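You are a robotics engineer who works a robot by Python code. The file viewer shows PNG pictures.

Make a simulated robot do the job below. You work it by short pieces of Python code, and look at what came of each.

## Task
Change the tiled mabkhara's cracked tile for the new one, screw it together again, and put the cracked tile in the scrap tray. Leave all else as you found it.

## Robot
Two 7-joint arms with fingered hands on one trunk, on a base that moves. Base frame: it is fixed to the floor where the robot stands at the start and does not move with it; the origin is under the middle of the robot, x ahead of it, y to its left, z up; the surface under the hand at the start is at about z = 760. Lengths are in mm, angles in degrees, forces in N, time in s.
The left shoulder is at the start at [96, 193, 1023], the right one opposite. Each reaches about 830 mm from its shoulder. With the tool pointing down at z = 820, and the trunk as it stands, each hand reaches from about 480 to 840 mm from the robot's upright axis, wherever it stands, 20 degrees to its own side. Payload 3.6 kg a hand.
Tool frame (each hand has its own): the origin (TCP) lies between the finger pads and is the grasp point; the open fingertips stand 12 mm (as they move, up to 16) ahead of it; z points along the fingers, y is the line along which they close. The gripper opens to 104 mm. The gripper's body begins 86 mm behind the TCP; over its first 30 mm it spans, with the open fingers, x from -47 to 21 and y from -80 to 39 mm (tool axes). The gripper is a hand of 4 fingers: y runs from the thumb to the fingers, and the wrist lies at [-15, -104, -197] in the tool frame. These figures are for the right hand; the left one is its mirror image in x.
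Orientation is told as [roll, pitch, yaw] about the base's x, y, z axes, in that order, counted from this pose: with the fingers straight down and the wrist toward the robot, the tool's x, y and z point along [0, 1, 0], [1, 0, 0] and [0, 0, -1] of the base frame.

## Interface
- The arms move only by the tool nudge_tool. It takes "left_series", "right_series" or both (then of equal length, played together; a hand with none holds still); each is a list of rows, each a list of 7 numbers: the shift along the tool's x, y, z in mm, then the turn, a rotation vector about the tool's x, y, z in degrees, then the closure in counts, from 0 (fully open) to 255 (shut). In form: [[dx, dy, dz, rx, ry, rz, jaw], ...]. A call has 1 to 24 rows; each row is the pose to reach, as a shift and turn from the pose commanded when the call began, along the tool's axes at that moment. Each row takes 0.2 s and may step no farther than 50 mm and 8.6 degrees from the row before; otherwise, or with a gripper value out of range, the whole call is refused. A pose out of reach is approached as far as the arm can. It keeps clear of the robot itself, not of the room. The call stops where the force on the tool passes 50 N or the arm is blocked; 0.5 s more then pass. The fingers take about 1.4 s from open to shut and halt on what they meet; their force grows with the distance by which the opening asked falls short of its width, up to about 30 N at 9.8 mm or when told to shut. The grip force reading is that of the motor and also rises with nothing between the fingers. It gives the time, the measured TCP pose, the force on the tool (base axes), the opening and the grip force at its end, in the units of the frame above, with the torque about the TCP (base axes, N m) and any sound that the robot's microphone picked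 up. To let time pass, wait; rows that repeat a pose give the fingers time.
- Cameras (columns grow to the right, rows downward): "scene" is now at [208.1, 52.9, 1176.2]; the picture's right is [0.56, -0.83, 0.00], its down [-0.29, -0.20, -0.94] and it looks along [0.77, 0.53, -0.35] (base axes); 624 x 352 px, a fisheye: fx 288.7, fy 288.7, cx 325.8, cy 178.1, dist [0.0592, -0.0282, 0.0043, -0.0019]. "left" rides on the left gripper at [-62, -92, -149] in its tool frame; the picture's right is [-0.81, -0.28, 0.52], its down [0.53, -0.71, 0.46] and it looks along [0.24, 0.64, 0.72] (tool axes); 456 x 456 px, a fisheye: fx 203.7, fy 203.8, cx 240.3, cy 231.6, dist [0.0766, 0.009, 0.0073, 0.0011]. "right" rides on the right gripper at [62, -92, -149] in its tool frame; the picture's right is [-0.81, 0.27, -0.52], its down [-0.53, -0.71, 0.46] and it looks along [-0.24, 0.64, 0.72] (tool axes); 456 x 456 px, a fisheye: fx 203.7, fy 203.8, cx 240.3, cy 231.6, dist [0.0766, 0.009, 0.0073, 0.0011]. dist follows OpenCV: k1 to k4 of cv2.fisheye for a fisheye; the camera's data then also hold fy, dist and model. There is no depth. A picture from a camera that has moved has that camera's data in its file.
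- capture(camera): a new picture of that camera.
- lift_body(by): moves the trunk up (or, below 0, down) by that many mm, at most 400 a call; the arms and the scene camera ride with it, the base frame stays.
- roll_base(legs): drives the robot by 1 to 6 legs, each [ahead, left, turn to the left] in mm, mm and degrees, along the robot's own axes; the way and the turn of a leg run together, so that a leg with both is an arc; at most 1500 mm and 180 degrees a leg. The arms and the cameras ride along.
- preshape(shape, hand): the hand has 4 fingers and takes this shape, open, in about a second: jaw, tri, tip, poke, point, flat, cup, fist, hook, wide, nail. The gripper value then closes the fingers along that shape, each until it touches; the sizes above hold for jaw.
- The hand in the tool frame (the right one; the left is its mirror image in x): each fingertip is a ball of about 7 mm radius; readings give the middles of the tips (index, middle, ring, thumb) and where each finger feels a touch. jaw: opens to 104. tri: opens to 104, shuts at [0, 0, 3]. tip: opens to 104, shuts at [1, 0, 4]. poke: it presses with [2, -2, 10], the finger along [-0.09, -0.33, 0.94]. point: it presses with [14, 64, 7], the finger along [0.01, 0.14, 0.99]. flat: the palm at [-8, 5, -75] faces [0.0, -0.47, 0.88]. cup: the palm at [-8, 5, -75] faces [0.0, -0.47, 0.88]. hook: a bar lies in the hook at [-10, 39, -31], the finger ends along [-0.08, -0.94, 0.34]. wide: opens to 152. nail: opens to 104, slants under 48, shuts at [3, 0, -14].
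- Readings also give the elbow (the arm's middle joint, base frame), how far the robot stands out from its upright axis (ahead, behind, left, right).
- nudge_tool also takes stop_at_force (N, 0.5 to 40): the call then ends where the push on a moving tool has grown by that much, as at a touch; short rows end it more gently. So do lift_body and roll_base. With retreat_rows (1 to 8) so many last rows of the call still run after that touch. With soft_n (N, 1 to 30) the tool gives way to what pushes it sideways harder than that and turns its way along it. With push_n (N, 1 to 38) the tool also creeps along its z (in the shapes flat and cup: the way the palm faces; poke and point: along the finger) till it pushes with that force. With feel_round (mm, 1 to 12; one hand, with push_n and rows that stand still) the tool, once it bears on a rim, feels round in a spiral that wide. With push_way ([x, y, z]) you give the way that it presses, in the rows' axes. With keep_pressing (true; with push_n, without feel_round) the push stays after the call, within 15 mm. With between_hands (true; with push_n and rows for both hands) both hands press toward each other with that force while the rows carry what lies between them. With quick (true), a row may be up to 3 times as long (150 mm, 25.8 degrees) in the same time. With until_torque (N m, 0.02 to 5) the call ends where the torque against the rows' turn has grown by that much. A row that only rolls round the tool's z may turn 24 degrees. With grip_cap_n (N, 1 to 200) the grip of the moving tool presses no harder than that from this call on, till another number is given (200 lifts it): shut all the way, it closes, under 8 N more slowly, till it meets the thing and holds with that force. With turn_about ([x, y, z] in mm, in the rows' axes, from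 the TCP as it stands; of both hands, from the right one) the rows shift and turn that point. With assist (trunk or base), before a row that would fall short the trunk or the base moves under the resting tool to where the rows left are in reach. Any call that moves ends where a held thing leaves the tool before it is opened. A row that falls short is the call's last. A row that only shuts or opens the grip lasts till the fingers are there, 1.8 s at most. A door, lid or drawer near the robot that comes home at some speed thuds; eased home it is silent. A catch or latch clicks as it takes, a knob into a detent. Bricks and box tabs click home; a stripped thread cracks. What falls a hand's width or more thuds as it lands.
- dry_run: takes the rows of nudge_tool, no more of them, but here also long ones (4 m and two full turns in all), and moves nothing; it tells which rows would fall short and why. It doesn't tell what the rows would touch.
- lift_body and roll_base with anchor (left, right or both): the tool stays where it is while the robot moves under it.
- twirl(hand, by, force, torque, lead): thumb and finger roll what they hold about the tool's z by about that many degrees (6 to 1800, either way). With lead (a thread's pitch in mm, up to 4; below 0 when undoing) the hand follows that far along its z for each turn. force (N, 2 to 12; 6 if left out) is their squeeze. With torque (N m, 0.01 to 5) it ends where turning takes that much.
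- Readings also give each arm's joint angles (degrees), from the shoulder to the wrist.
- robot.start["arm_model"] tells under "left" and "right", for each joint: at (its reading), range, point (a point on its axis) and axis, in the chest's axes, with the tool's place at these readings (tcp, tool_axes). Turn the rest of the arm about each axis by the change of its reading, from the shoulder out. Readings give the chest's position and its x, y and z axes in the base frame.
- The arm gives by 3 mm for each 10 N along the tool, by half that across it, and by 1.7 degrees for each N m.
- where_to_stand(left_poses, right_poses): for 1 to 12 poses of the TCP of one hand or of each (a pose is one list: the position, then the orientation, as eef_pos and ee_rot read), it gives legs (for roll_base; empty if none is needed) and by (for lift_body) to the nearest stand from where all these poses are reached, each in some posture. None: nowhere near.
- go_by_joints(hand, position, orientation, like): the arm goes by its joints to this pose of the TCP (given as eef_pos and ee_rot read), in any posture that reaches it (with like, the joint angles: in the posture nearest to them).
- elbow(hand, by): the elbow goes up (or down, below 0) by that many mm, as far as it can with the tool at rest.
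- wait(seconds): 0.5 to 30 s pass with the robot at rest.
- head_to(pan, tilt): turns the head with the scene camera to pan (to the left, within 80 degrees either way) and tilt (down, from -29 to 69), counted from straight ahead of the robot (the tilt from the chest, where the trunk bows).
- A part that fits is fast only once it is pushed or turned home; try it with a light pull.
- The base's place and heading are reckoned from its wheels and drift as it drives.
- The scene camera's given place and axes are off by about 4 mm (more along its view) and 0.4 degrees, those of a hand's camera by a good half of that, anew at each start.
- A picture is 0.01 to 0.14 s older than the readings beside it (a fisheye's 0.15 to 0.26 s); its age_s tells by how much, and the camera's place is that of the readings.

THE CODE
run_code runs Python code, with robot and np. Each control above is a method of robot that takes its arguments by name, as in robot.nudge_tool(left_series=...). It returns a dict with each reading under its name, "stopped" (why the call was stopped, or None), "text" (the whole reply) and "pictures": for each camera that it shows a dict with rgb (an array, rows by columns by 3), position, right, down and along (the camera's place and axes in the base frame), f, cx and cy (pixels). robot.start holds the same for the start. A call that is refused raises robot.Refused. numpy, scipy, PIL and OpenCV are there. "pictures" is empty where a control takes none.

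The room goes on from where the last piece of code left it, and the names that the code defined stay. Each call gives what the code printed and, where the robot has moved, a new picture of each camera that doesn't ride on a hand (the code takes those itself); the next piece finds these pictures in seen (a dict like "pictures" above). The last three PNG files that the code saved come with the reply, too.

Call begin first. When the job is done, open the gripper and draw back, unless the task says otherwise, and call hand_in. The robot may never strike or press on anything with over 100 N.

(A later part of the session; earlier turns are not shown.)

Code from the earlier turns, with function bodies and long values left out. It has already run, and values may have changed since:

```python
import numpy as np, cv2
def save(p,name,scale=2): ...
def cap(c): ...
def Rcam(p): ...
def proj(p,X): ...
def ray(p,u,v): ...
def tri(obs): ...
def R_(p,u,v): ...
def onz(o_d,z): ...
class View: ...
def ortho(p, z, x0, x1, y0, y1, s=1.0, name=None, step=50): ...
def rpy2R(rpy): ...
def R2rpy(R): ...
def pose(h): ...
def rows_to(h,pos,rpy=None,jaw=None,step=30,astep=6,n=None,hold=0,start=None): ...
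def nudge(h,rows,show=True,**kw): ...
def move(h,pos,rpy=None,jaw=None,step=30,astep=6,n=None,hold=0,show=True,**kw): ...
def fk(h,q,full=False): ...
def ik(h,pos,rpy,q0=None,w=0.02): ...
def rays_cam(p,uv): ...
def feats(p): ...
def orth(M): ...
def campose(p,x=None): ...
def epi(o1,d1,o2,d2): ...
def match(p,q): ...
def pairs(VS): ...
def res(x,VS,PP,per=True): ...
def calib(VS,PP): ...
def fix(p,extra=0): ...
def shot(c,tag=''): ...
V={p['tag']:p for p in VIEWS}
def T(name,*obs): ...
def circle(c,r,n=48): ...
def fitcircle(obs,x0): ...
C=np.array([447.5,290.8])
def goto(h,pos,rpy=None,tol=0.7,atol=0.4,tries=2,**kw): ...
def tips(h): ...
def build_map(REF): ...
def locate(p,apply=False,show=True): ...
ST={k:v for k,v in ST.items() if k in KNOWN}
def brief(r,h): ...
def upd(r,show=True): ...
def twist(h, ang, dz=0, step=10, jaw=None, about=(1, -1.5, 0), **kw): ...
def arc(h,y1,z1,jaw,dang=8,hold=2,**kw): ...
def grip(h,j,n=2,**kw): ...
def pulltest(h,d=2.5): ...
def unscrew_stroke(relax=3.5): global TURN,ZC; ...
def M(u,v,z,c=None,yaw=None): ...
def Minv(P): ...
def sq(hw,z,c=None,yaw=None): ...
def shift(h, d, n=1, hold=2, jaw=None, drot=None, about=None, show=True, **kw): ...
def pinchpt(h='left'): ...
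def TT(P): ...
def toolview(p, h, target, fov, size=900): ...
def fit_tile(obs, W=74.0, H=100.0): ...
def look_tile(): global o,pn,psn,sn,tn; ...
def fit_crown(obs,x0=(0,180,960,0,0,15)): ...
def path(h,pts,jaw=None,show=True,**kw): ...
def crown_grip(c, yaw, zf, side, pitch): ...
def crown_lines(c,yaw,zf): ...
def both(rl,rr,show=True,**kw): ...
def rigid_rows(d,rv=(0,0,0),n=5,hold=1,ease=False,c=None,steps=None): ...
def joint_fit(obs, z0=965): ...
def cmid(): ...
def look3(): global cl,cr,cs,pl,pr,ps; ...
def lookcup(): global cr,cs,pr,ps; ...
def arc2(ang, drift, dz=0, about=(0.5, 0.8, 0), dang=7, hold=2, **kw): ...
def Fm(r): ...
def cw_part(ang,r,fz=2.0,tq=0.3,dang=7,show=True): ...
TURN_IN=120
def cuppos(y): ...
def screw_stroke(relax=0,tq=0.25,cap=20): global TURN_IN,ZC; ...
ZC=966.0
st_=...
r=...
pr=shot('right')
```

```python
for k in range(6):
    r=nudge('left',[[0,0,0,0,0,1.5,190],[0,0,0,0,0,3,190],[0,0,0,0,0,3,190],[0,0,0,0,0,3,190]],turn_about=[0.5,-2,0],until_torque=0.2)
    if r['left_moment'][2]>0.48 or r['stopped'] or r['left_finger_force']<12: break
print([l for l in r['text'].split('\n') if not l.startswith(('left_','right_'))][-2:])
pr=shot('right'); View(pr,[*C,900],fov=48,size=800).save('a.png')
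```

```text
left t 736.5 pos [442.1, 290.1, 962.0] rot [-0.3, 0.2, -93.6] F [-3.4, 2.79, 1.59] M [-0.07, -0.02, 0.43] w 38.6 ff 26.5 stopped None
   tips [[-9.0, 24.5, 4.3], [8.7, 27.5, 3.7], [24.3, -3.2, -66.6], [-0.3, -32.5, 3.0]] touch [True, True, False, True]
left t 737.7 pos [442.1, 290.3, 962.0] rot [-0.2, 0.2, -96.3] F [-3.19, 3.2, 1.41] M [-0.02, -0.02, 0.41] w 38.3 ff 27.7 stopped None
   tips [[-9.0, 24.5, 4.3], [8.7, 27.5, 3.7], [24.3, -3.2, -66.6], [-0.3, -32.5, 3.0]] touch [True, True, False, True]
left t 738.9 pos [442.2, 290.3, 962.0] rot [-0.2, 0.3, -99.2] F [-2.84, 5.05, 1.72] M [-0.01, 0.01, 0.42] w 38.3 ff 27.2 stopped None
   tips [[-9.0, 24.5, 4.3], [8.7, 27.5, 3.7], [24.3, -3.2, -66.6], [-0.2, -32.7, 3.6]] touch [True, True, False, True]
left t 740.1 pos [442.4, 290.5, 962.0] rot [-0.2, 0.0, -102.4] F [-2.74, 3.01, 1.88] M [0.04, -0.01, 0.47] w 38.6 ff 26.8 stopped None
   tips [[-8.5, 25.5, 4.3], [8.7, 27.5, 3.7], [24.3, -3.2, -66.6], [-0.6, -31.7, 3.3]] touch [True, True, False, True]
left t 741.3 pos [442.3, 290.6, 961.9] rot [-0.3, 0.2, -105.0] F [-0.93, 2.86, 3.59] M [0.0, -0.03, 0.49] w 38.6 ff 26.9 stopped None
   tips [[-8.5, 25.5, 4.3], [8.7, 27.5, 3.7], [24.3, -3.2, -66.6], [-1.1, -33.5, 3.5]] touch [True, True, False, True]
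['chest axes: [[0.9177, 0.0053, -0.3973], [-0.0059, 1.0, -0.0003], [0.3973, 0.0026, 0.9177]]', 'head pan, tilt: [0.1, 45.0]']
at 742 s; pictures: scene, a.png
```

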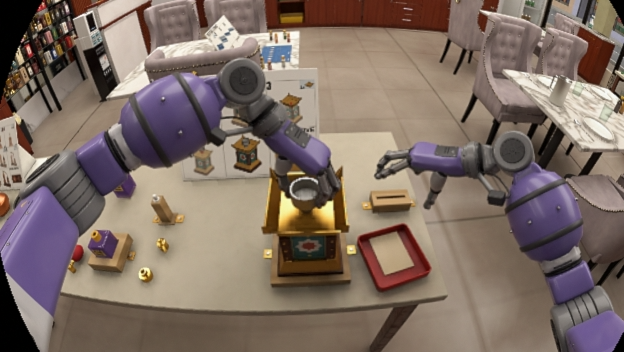

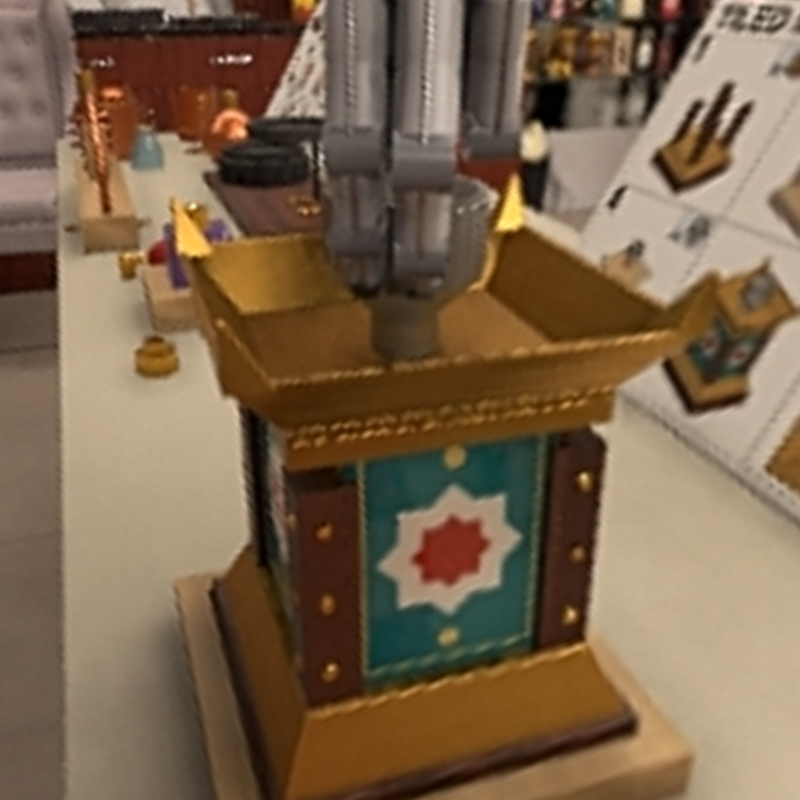

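```python
import inspect
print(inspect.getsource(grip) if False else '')
r=grip('left',80,4)
try:
    brief(r,'left')
except Exception as e:
    print('brief',e)
print(r['text'] if isinstance(r,dict) else r)
p=shot('right'); save(p,'a.png',2)
p2=shot('left'); save(p2,'b.png',2)
```

```text
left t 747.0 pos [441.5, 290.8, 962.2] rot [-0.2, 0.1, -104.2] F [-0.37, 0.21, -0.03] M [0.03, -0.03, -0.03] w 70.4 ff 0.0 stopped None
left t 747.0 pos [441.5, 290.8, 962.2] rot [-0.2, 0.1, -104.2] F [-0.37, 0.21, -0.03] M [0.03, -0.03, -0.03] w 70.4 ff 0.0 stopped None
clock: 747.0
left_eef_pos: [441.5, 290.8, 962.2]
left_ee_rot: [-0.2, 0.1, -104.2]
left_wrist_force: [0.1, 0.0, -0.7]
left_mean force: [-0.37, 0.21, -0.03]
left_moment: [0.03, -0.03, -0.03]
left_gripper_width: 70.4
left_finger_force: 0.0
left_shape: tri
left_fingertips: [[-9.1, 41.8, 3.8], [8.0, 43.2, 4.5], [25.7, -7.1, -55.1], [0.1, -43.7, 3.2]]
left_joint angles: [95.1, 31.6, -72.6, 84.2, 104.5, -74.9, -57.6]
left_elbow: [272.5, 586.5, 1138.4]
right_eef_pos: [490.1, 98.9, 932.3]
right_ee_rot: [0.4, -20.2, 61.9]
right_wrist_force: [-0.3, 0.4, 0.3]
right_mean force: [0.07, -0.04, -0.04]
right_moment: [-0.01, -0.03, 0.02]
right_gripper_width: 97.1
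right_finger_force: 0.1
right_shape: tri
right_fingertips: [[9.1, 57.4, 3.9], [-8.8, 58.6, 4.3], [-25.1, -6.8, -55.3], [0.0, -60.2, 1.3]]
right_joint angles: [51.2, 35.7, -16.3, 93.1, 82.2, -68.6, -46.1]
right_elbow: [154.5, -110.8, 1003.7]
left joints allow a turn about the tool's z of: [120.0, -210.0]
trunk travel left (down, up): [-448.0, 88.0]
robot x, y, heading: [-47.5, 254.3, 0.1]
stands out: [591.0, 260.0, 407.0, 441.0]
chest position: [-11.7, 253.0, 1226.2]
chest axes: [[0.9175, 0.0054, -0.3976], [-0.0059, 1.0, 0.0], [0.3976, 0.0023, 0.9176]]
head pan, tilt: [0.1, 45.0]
at 749 s; pictures: scene, a.png, b.png
```

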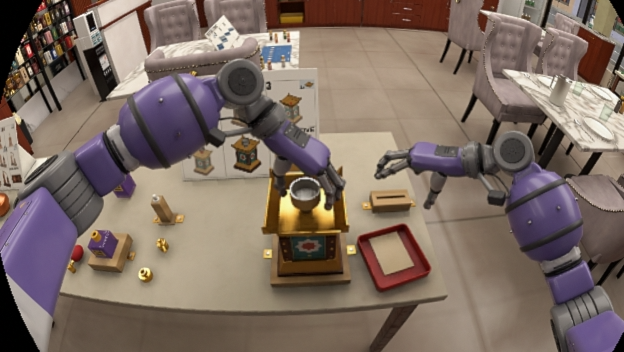

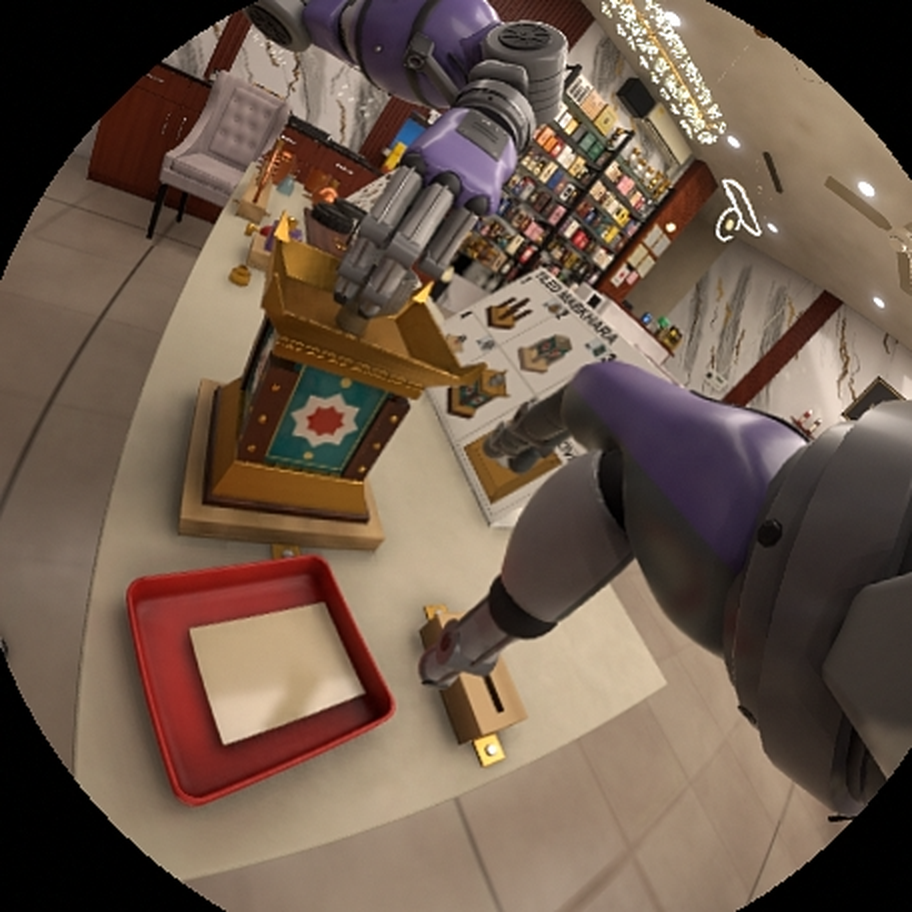

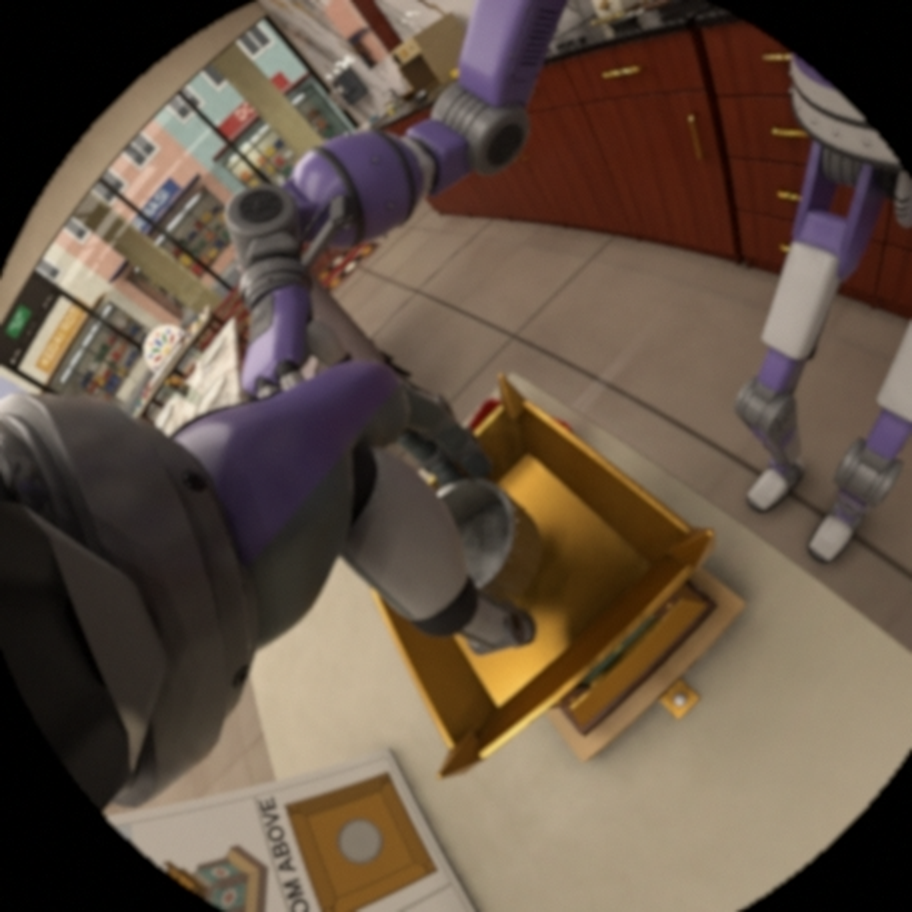

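```python
r=shift('left',[0,0,100],n=7,stop_at_force=5)
print(r['stopped'])
p=shot('right')
View(p,[447.5,290.8,930],55,800).save('a.png')
p2=shot('left')
View(p2,[447.5,290.8,940],50,800).save('b.png')
```

```text
left t 755.2 pos [442.7, 289.0, 1059.4] rot [-0.4, 0.2, -106.0] F [-0.4, -0.45, 0.02] M [0.0, -0.02, 0.01] w 70.4 ff 0.0 stopped None
None
at 757 s; pictures: scene, a.png, b.png
```

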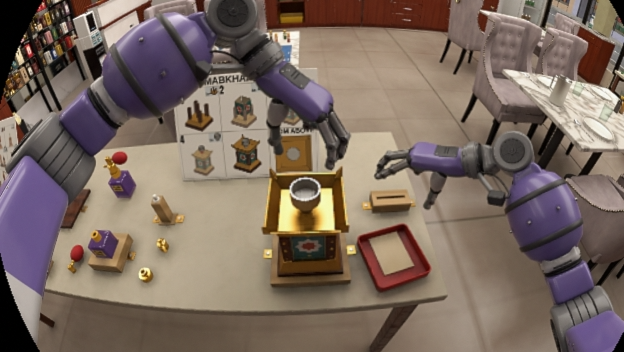

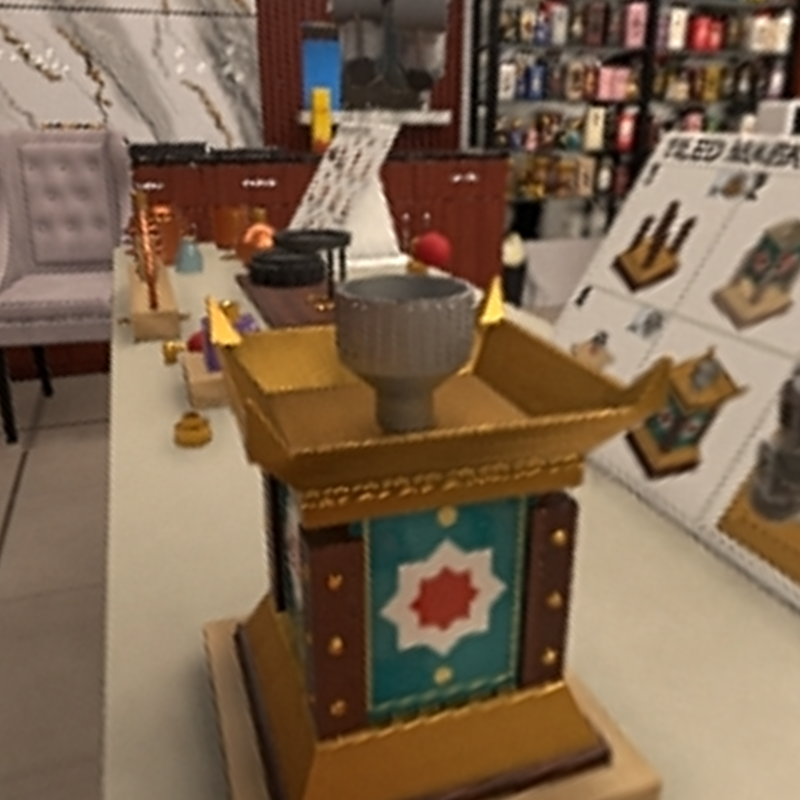

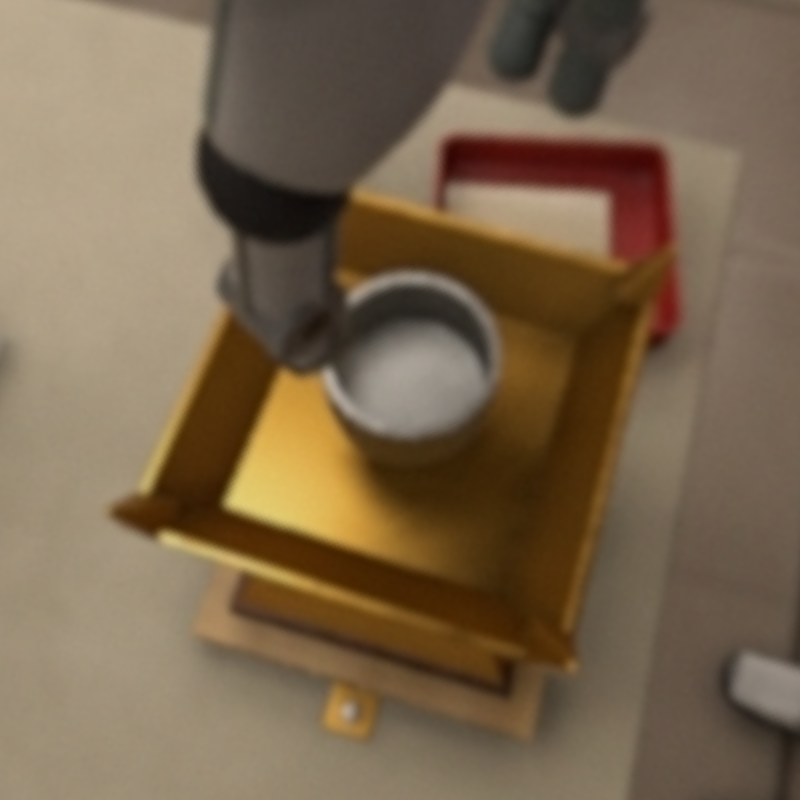

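```python
r=goto('left',[430,520,1110],[0,0,-30])
r=grip('left',0,4)
print(V.keys())
p=shot('right')
View(p,[447.5,290.8,930],45,800).save('a.png')
ps=shot('scene')
View(ps,[447.5,290.8,900],45,800).save('b.png')
for k in V: print(k,type(V[k]))
```

```text
left t 764.0 pos [429.9, 521.0, 1109.2] rot [0.3, 0.0, -30.1] F [0.3, -0.3, -0.2] M [0.0, -0.06, 0.01] w 70.5 ff 0.1 stopped None
left t 765.9 pos [429.8, 520.8, 1109.2] rot [0.3, 0.0, -30.1] F [0.17, -0.16, -0.09] M [-0.02, 0.0, -0.01] w 102.6 ff 0.0 stopped None
dict_keys(['r0', 'l0', 's0', 'r1', 'r2', 'r3', 'r4', 'r5'])
r0 <class 'dict'>
l0 <class 'dict'>
s0 <class 'dict'>
r1 <class 'dict'>
r2 <class 'dict'>
r3 <class 'dict'>
r4 <class 'dict'>
r5 <class 'dict'>
at 768 s; pictures: scene, a.png, b.png
```

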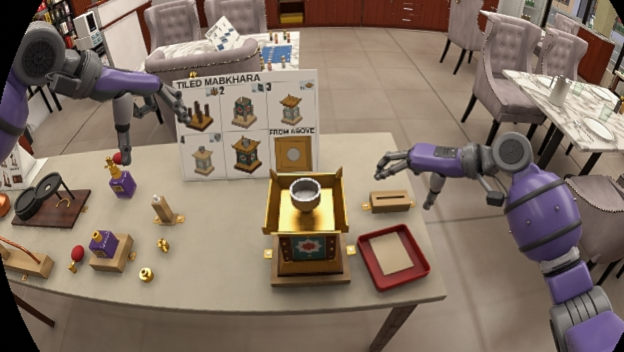

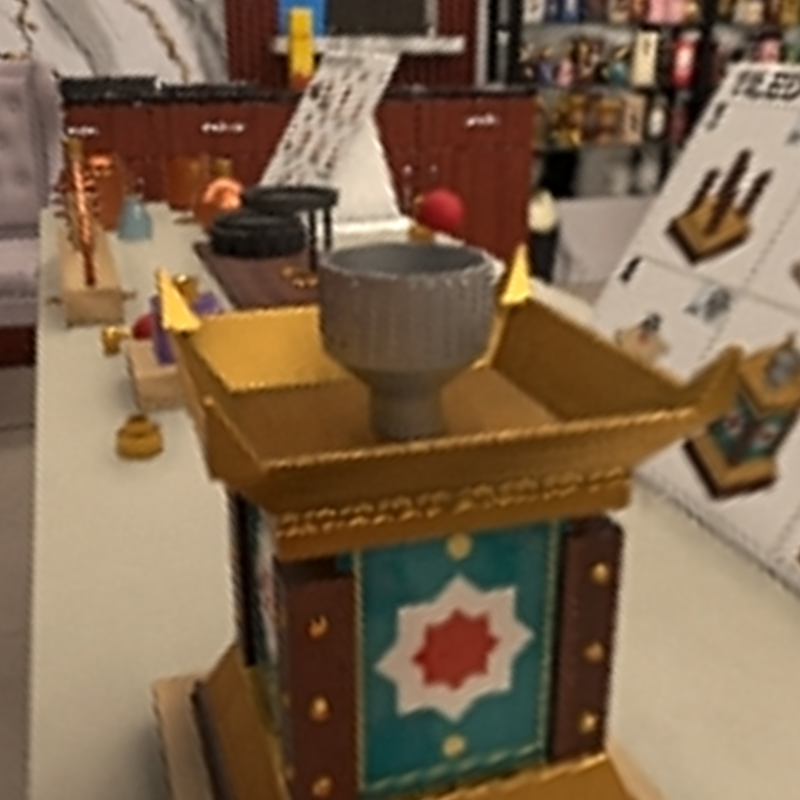

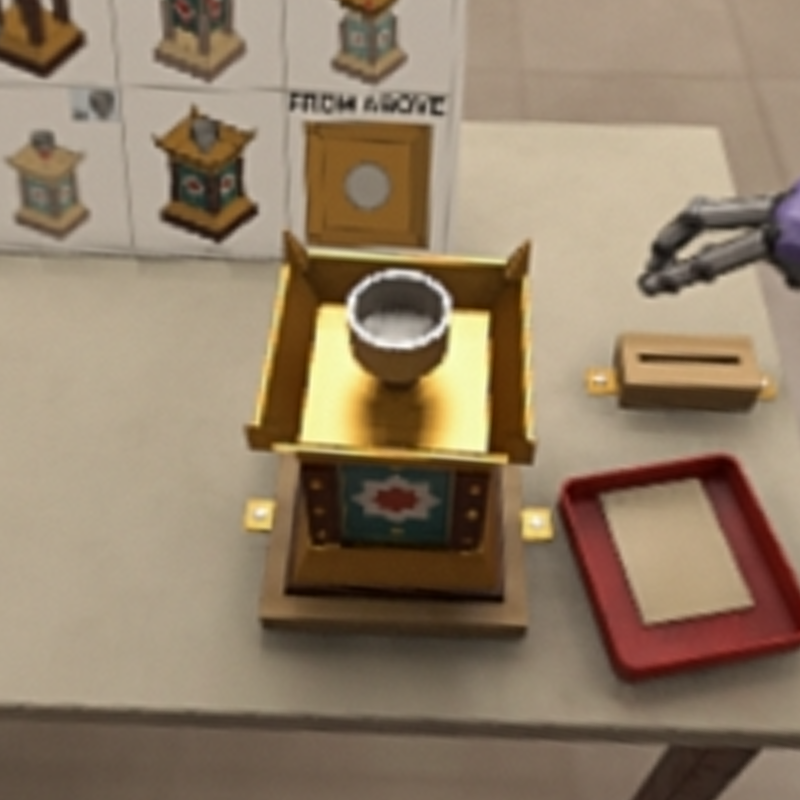

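```python
from PIL import Image
for k in V: print(k,np.round(V[k]['position'],1))
print('now',np.round(p['position'],1), np.round(ps['position'],1))
ims=[]
for k in ['r0','r1','r2','r3','r4','r5']:
    View(V[k],[447.5,290.8,900],50,450).save('t.png'); ims.append(Image.open('t.png').convert('RGB').copy())
W=Image.new('RGB',(1350,900))
for i,im in enumerate(ims): W.paste(im,((i%3)*450,(i//3)*450))
W.save('a.png')
save(V['s0'],'b.png',2)
save(ps,'c.png',2)
```

```text
r0 [ 328.6  153.7 1258.4]
l0 [ 326.7  478.4 1255.7]
s0 [ 105.1  251.9 1346.6]
r1 [ 388.4  179.1 1217.6]
r2 [ 391.   239.9 1194.3]
r3 [ 406.4  296.3 1156.6]
r4 [ 375.6  221.6 1217.4]
r5 [ 354.6  269.8 1228.3]
now [ 371.6    5.6 1038.8] [ 104.4  252.3 1347.9]
at 768 s; pictures: a.png, b.png, c.png
```

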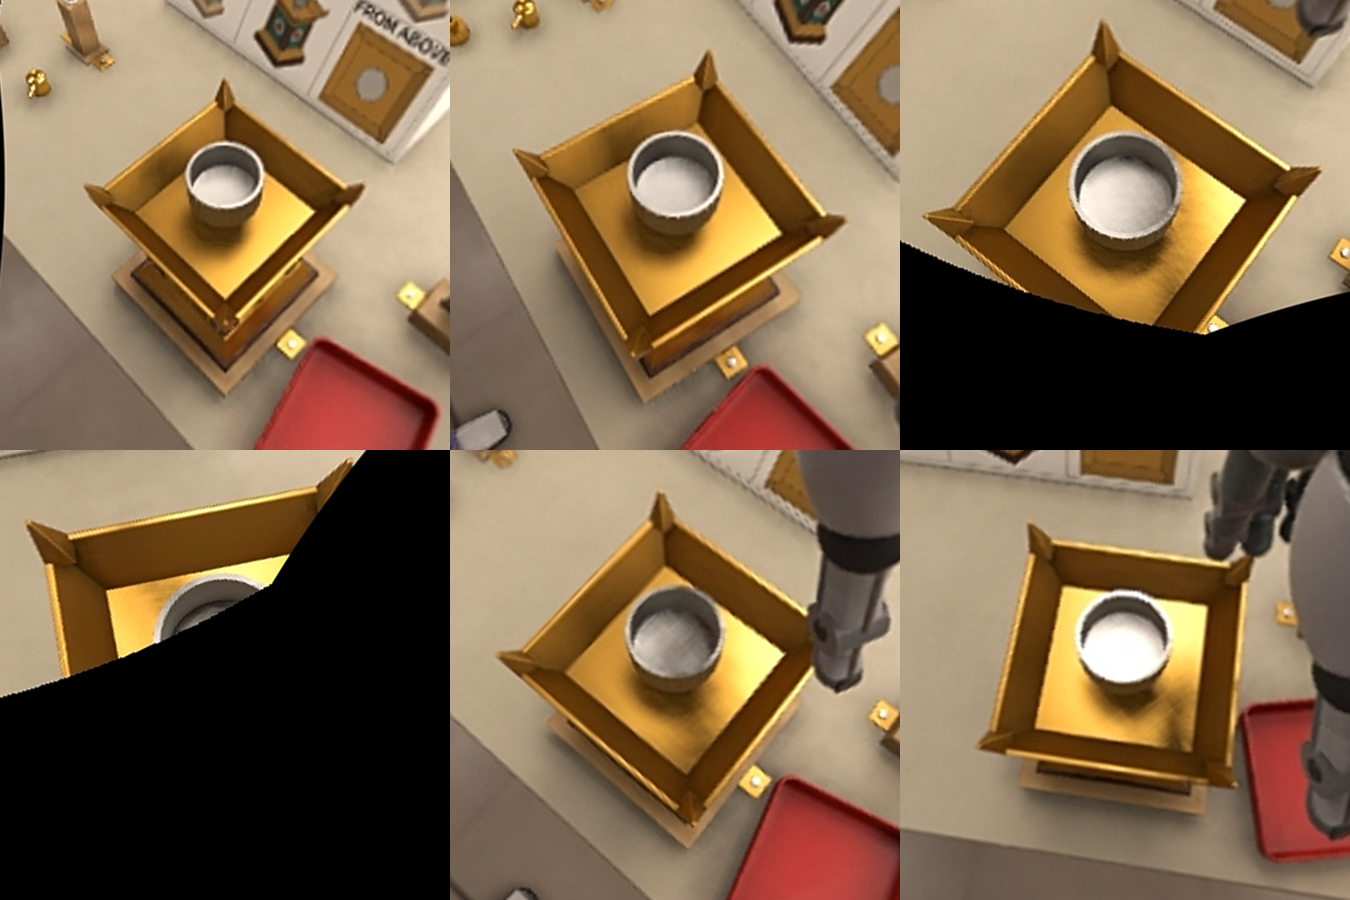

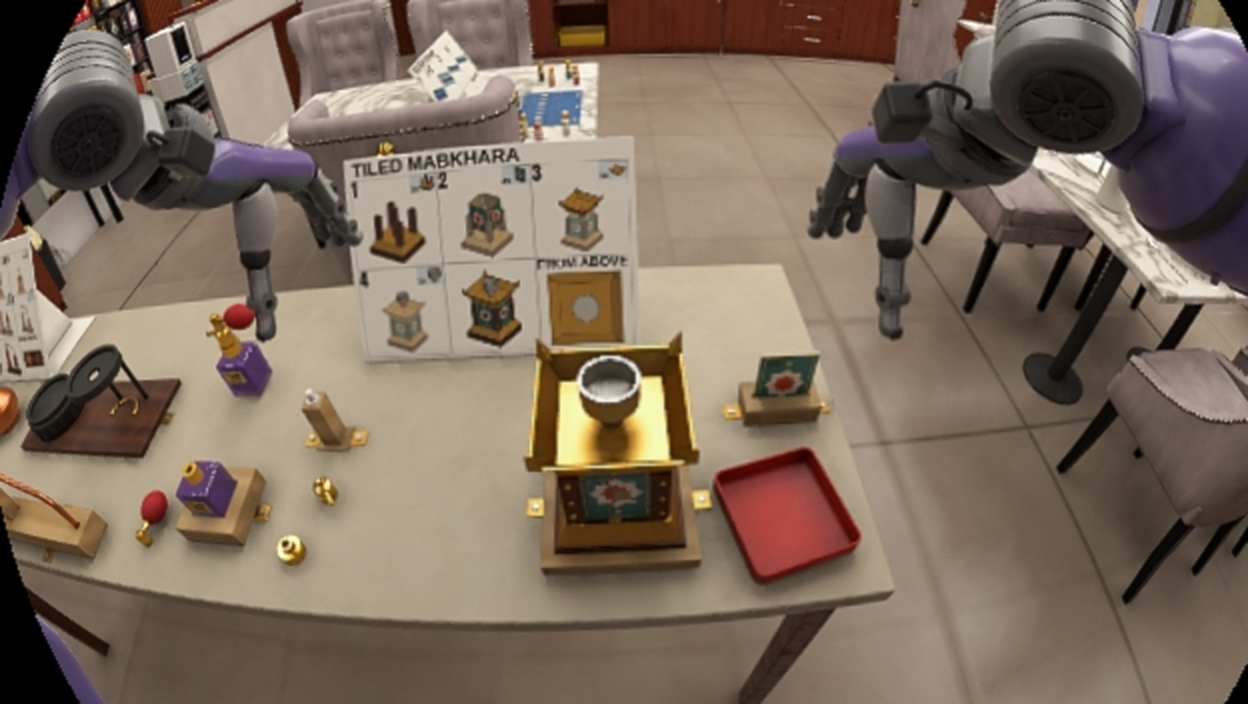

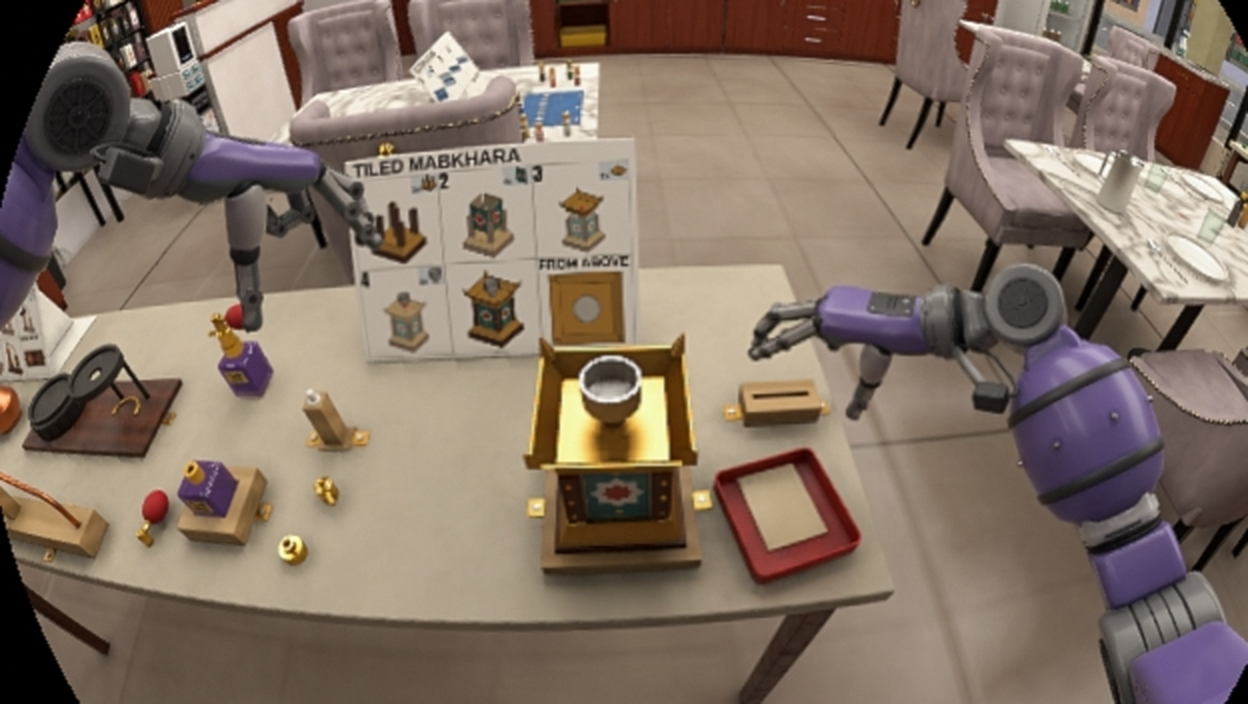

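```python
r=shift('right',[0,-20,60],n=3,stop_at_force=5)
r=goto('right',[430,80,1080],[0,0,30])
r=grip('right',0,2)
ps=shot('scene'); p=shot('right')
ims=[]
for q in [V['s0'],ps]:
    View(q,[430,290,880],32,650).save('t.png'); ims.append(Image.open('t.png').convert('RGB').copy())
W=Image.new('RGB',(1300,650))
for i,im in enumerate(ims): W.paste(im,(i*650,0))
W.save('a.png')
View(p,[440,250,860],60,800).save('b.png')
save(ps,'c.png',2)
```

```text
right t 772.8 pos [488.5, 80.3, 991.4] rot [0.4, -20.2, 61.9] F [-0.15, 0.24, 0.06] M [0.0, -0.04, 0.03] w 97.1 ff 0.1 stopped None
right t 776.6 pos [428.4, 81.2, 1080.7] rot [-0.2, -0.2, 29.8] F [0.0, 0.6, -0.8] M [0.0, -0.02, 0.0] w 97.1 ff 0.0 stopped None
right t 777.4 pos [428.4, 81.4, 1080.3] rot [-0.2, -0.2, 29.8] F [-0.3, 0.12, 0.07] M [-0.03, -0.01, 0.0] w 97.1 ff 0.0 stopped None
at 779 s; pictures: scene, a.png, b.png, c.png
```

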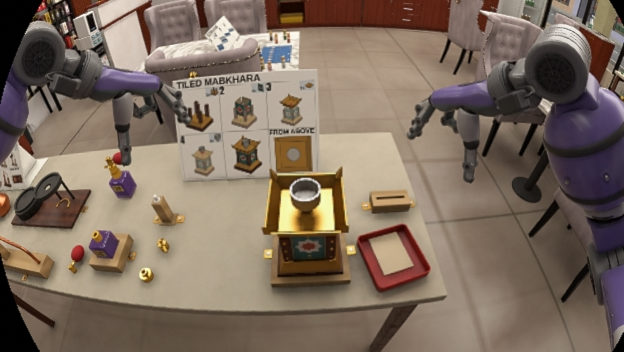

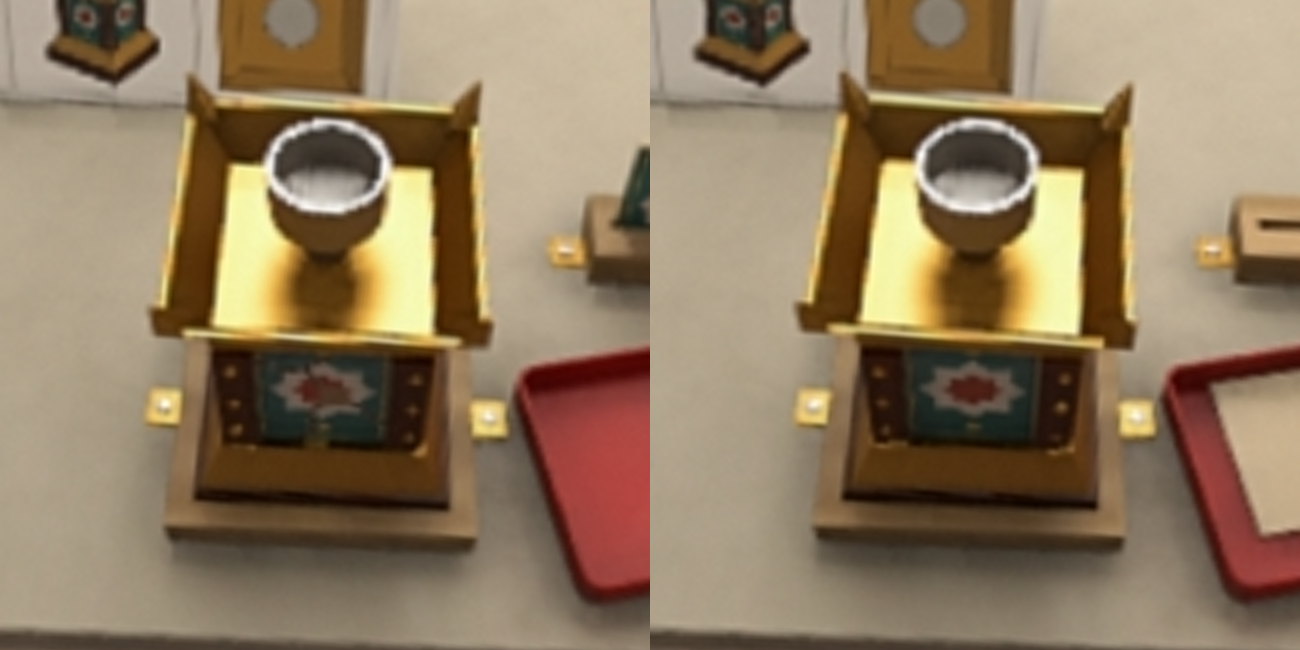

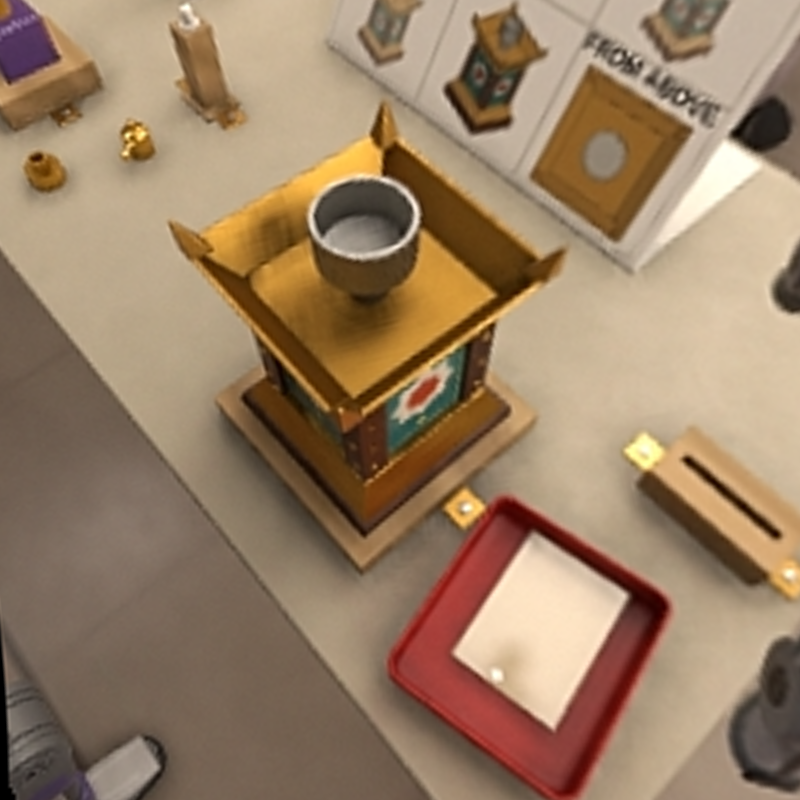

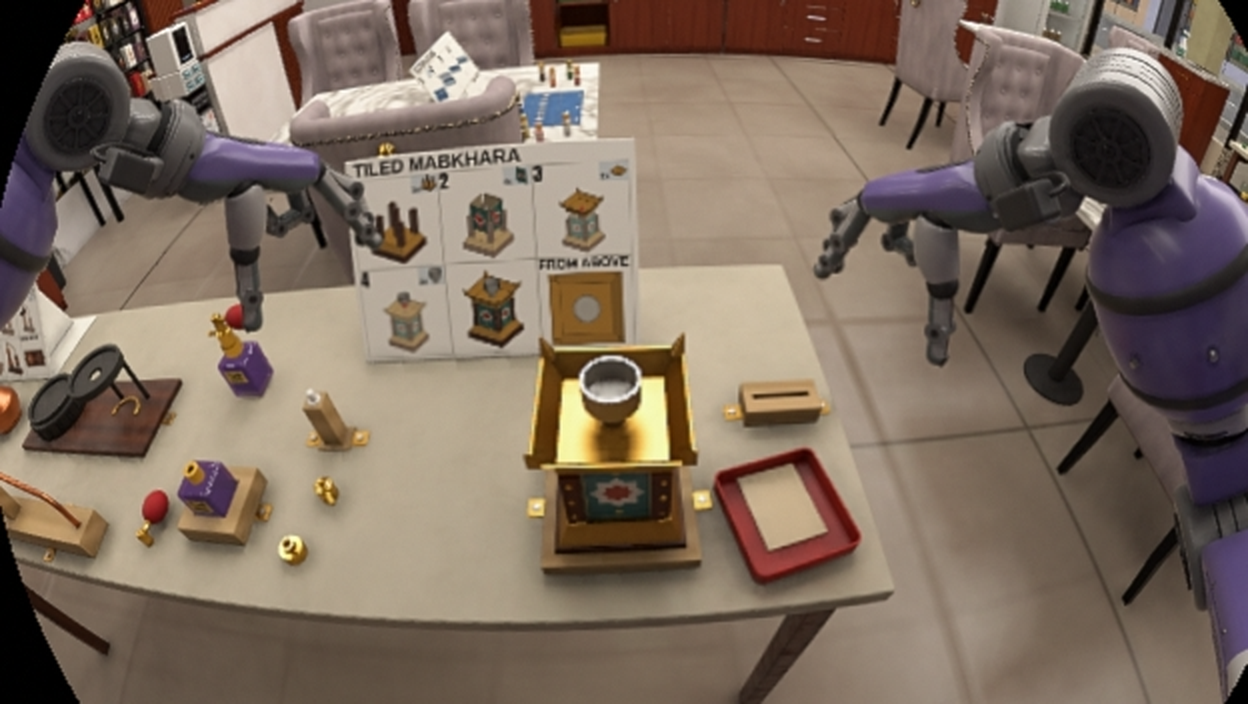

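Request:
hand_in()

```text
Handed in.
```

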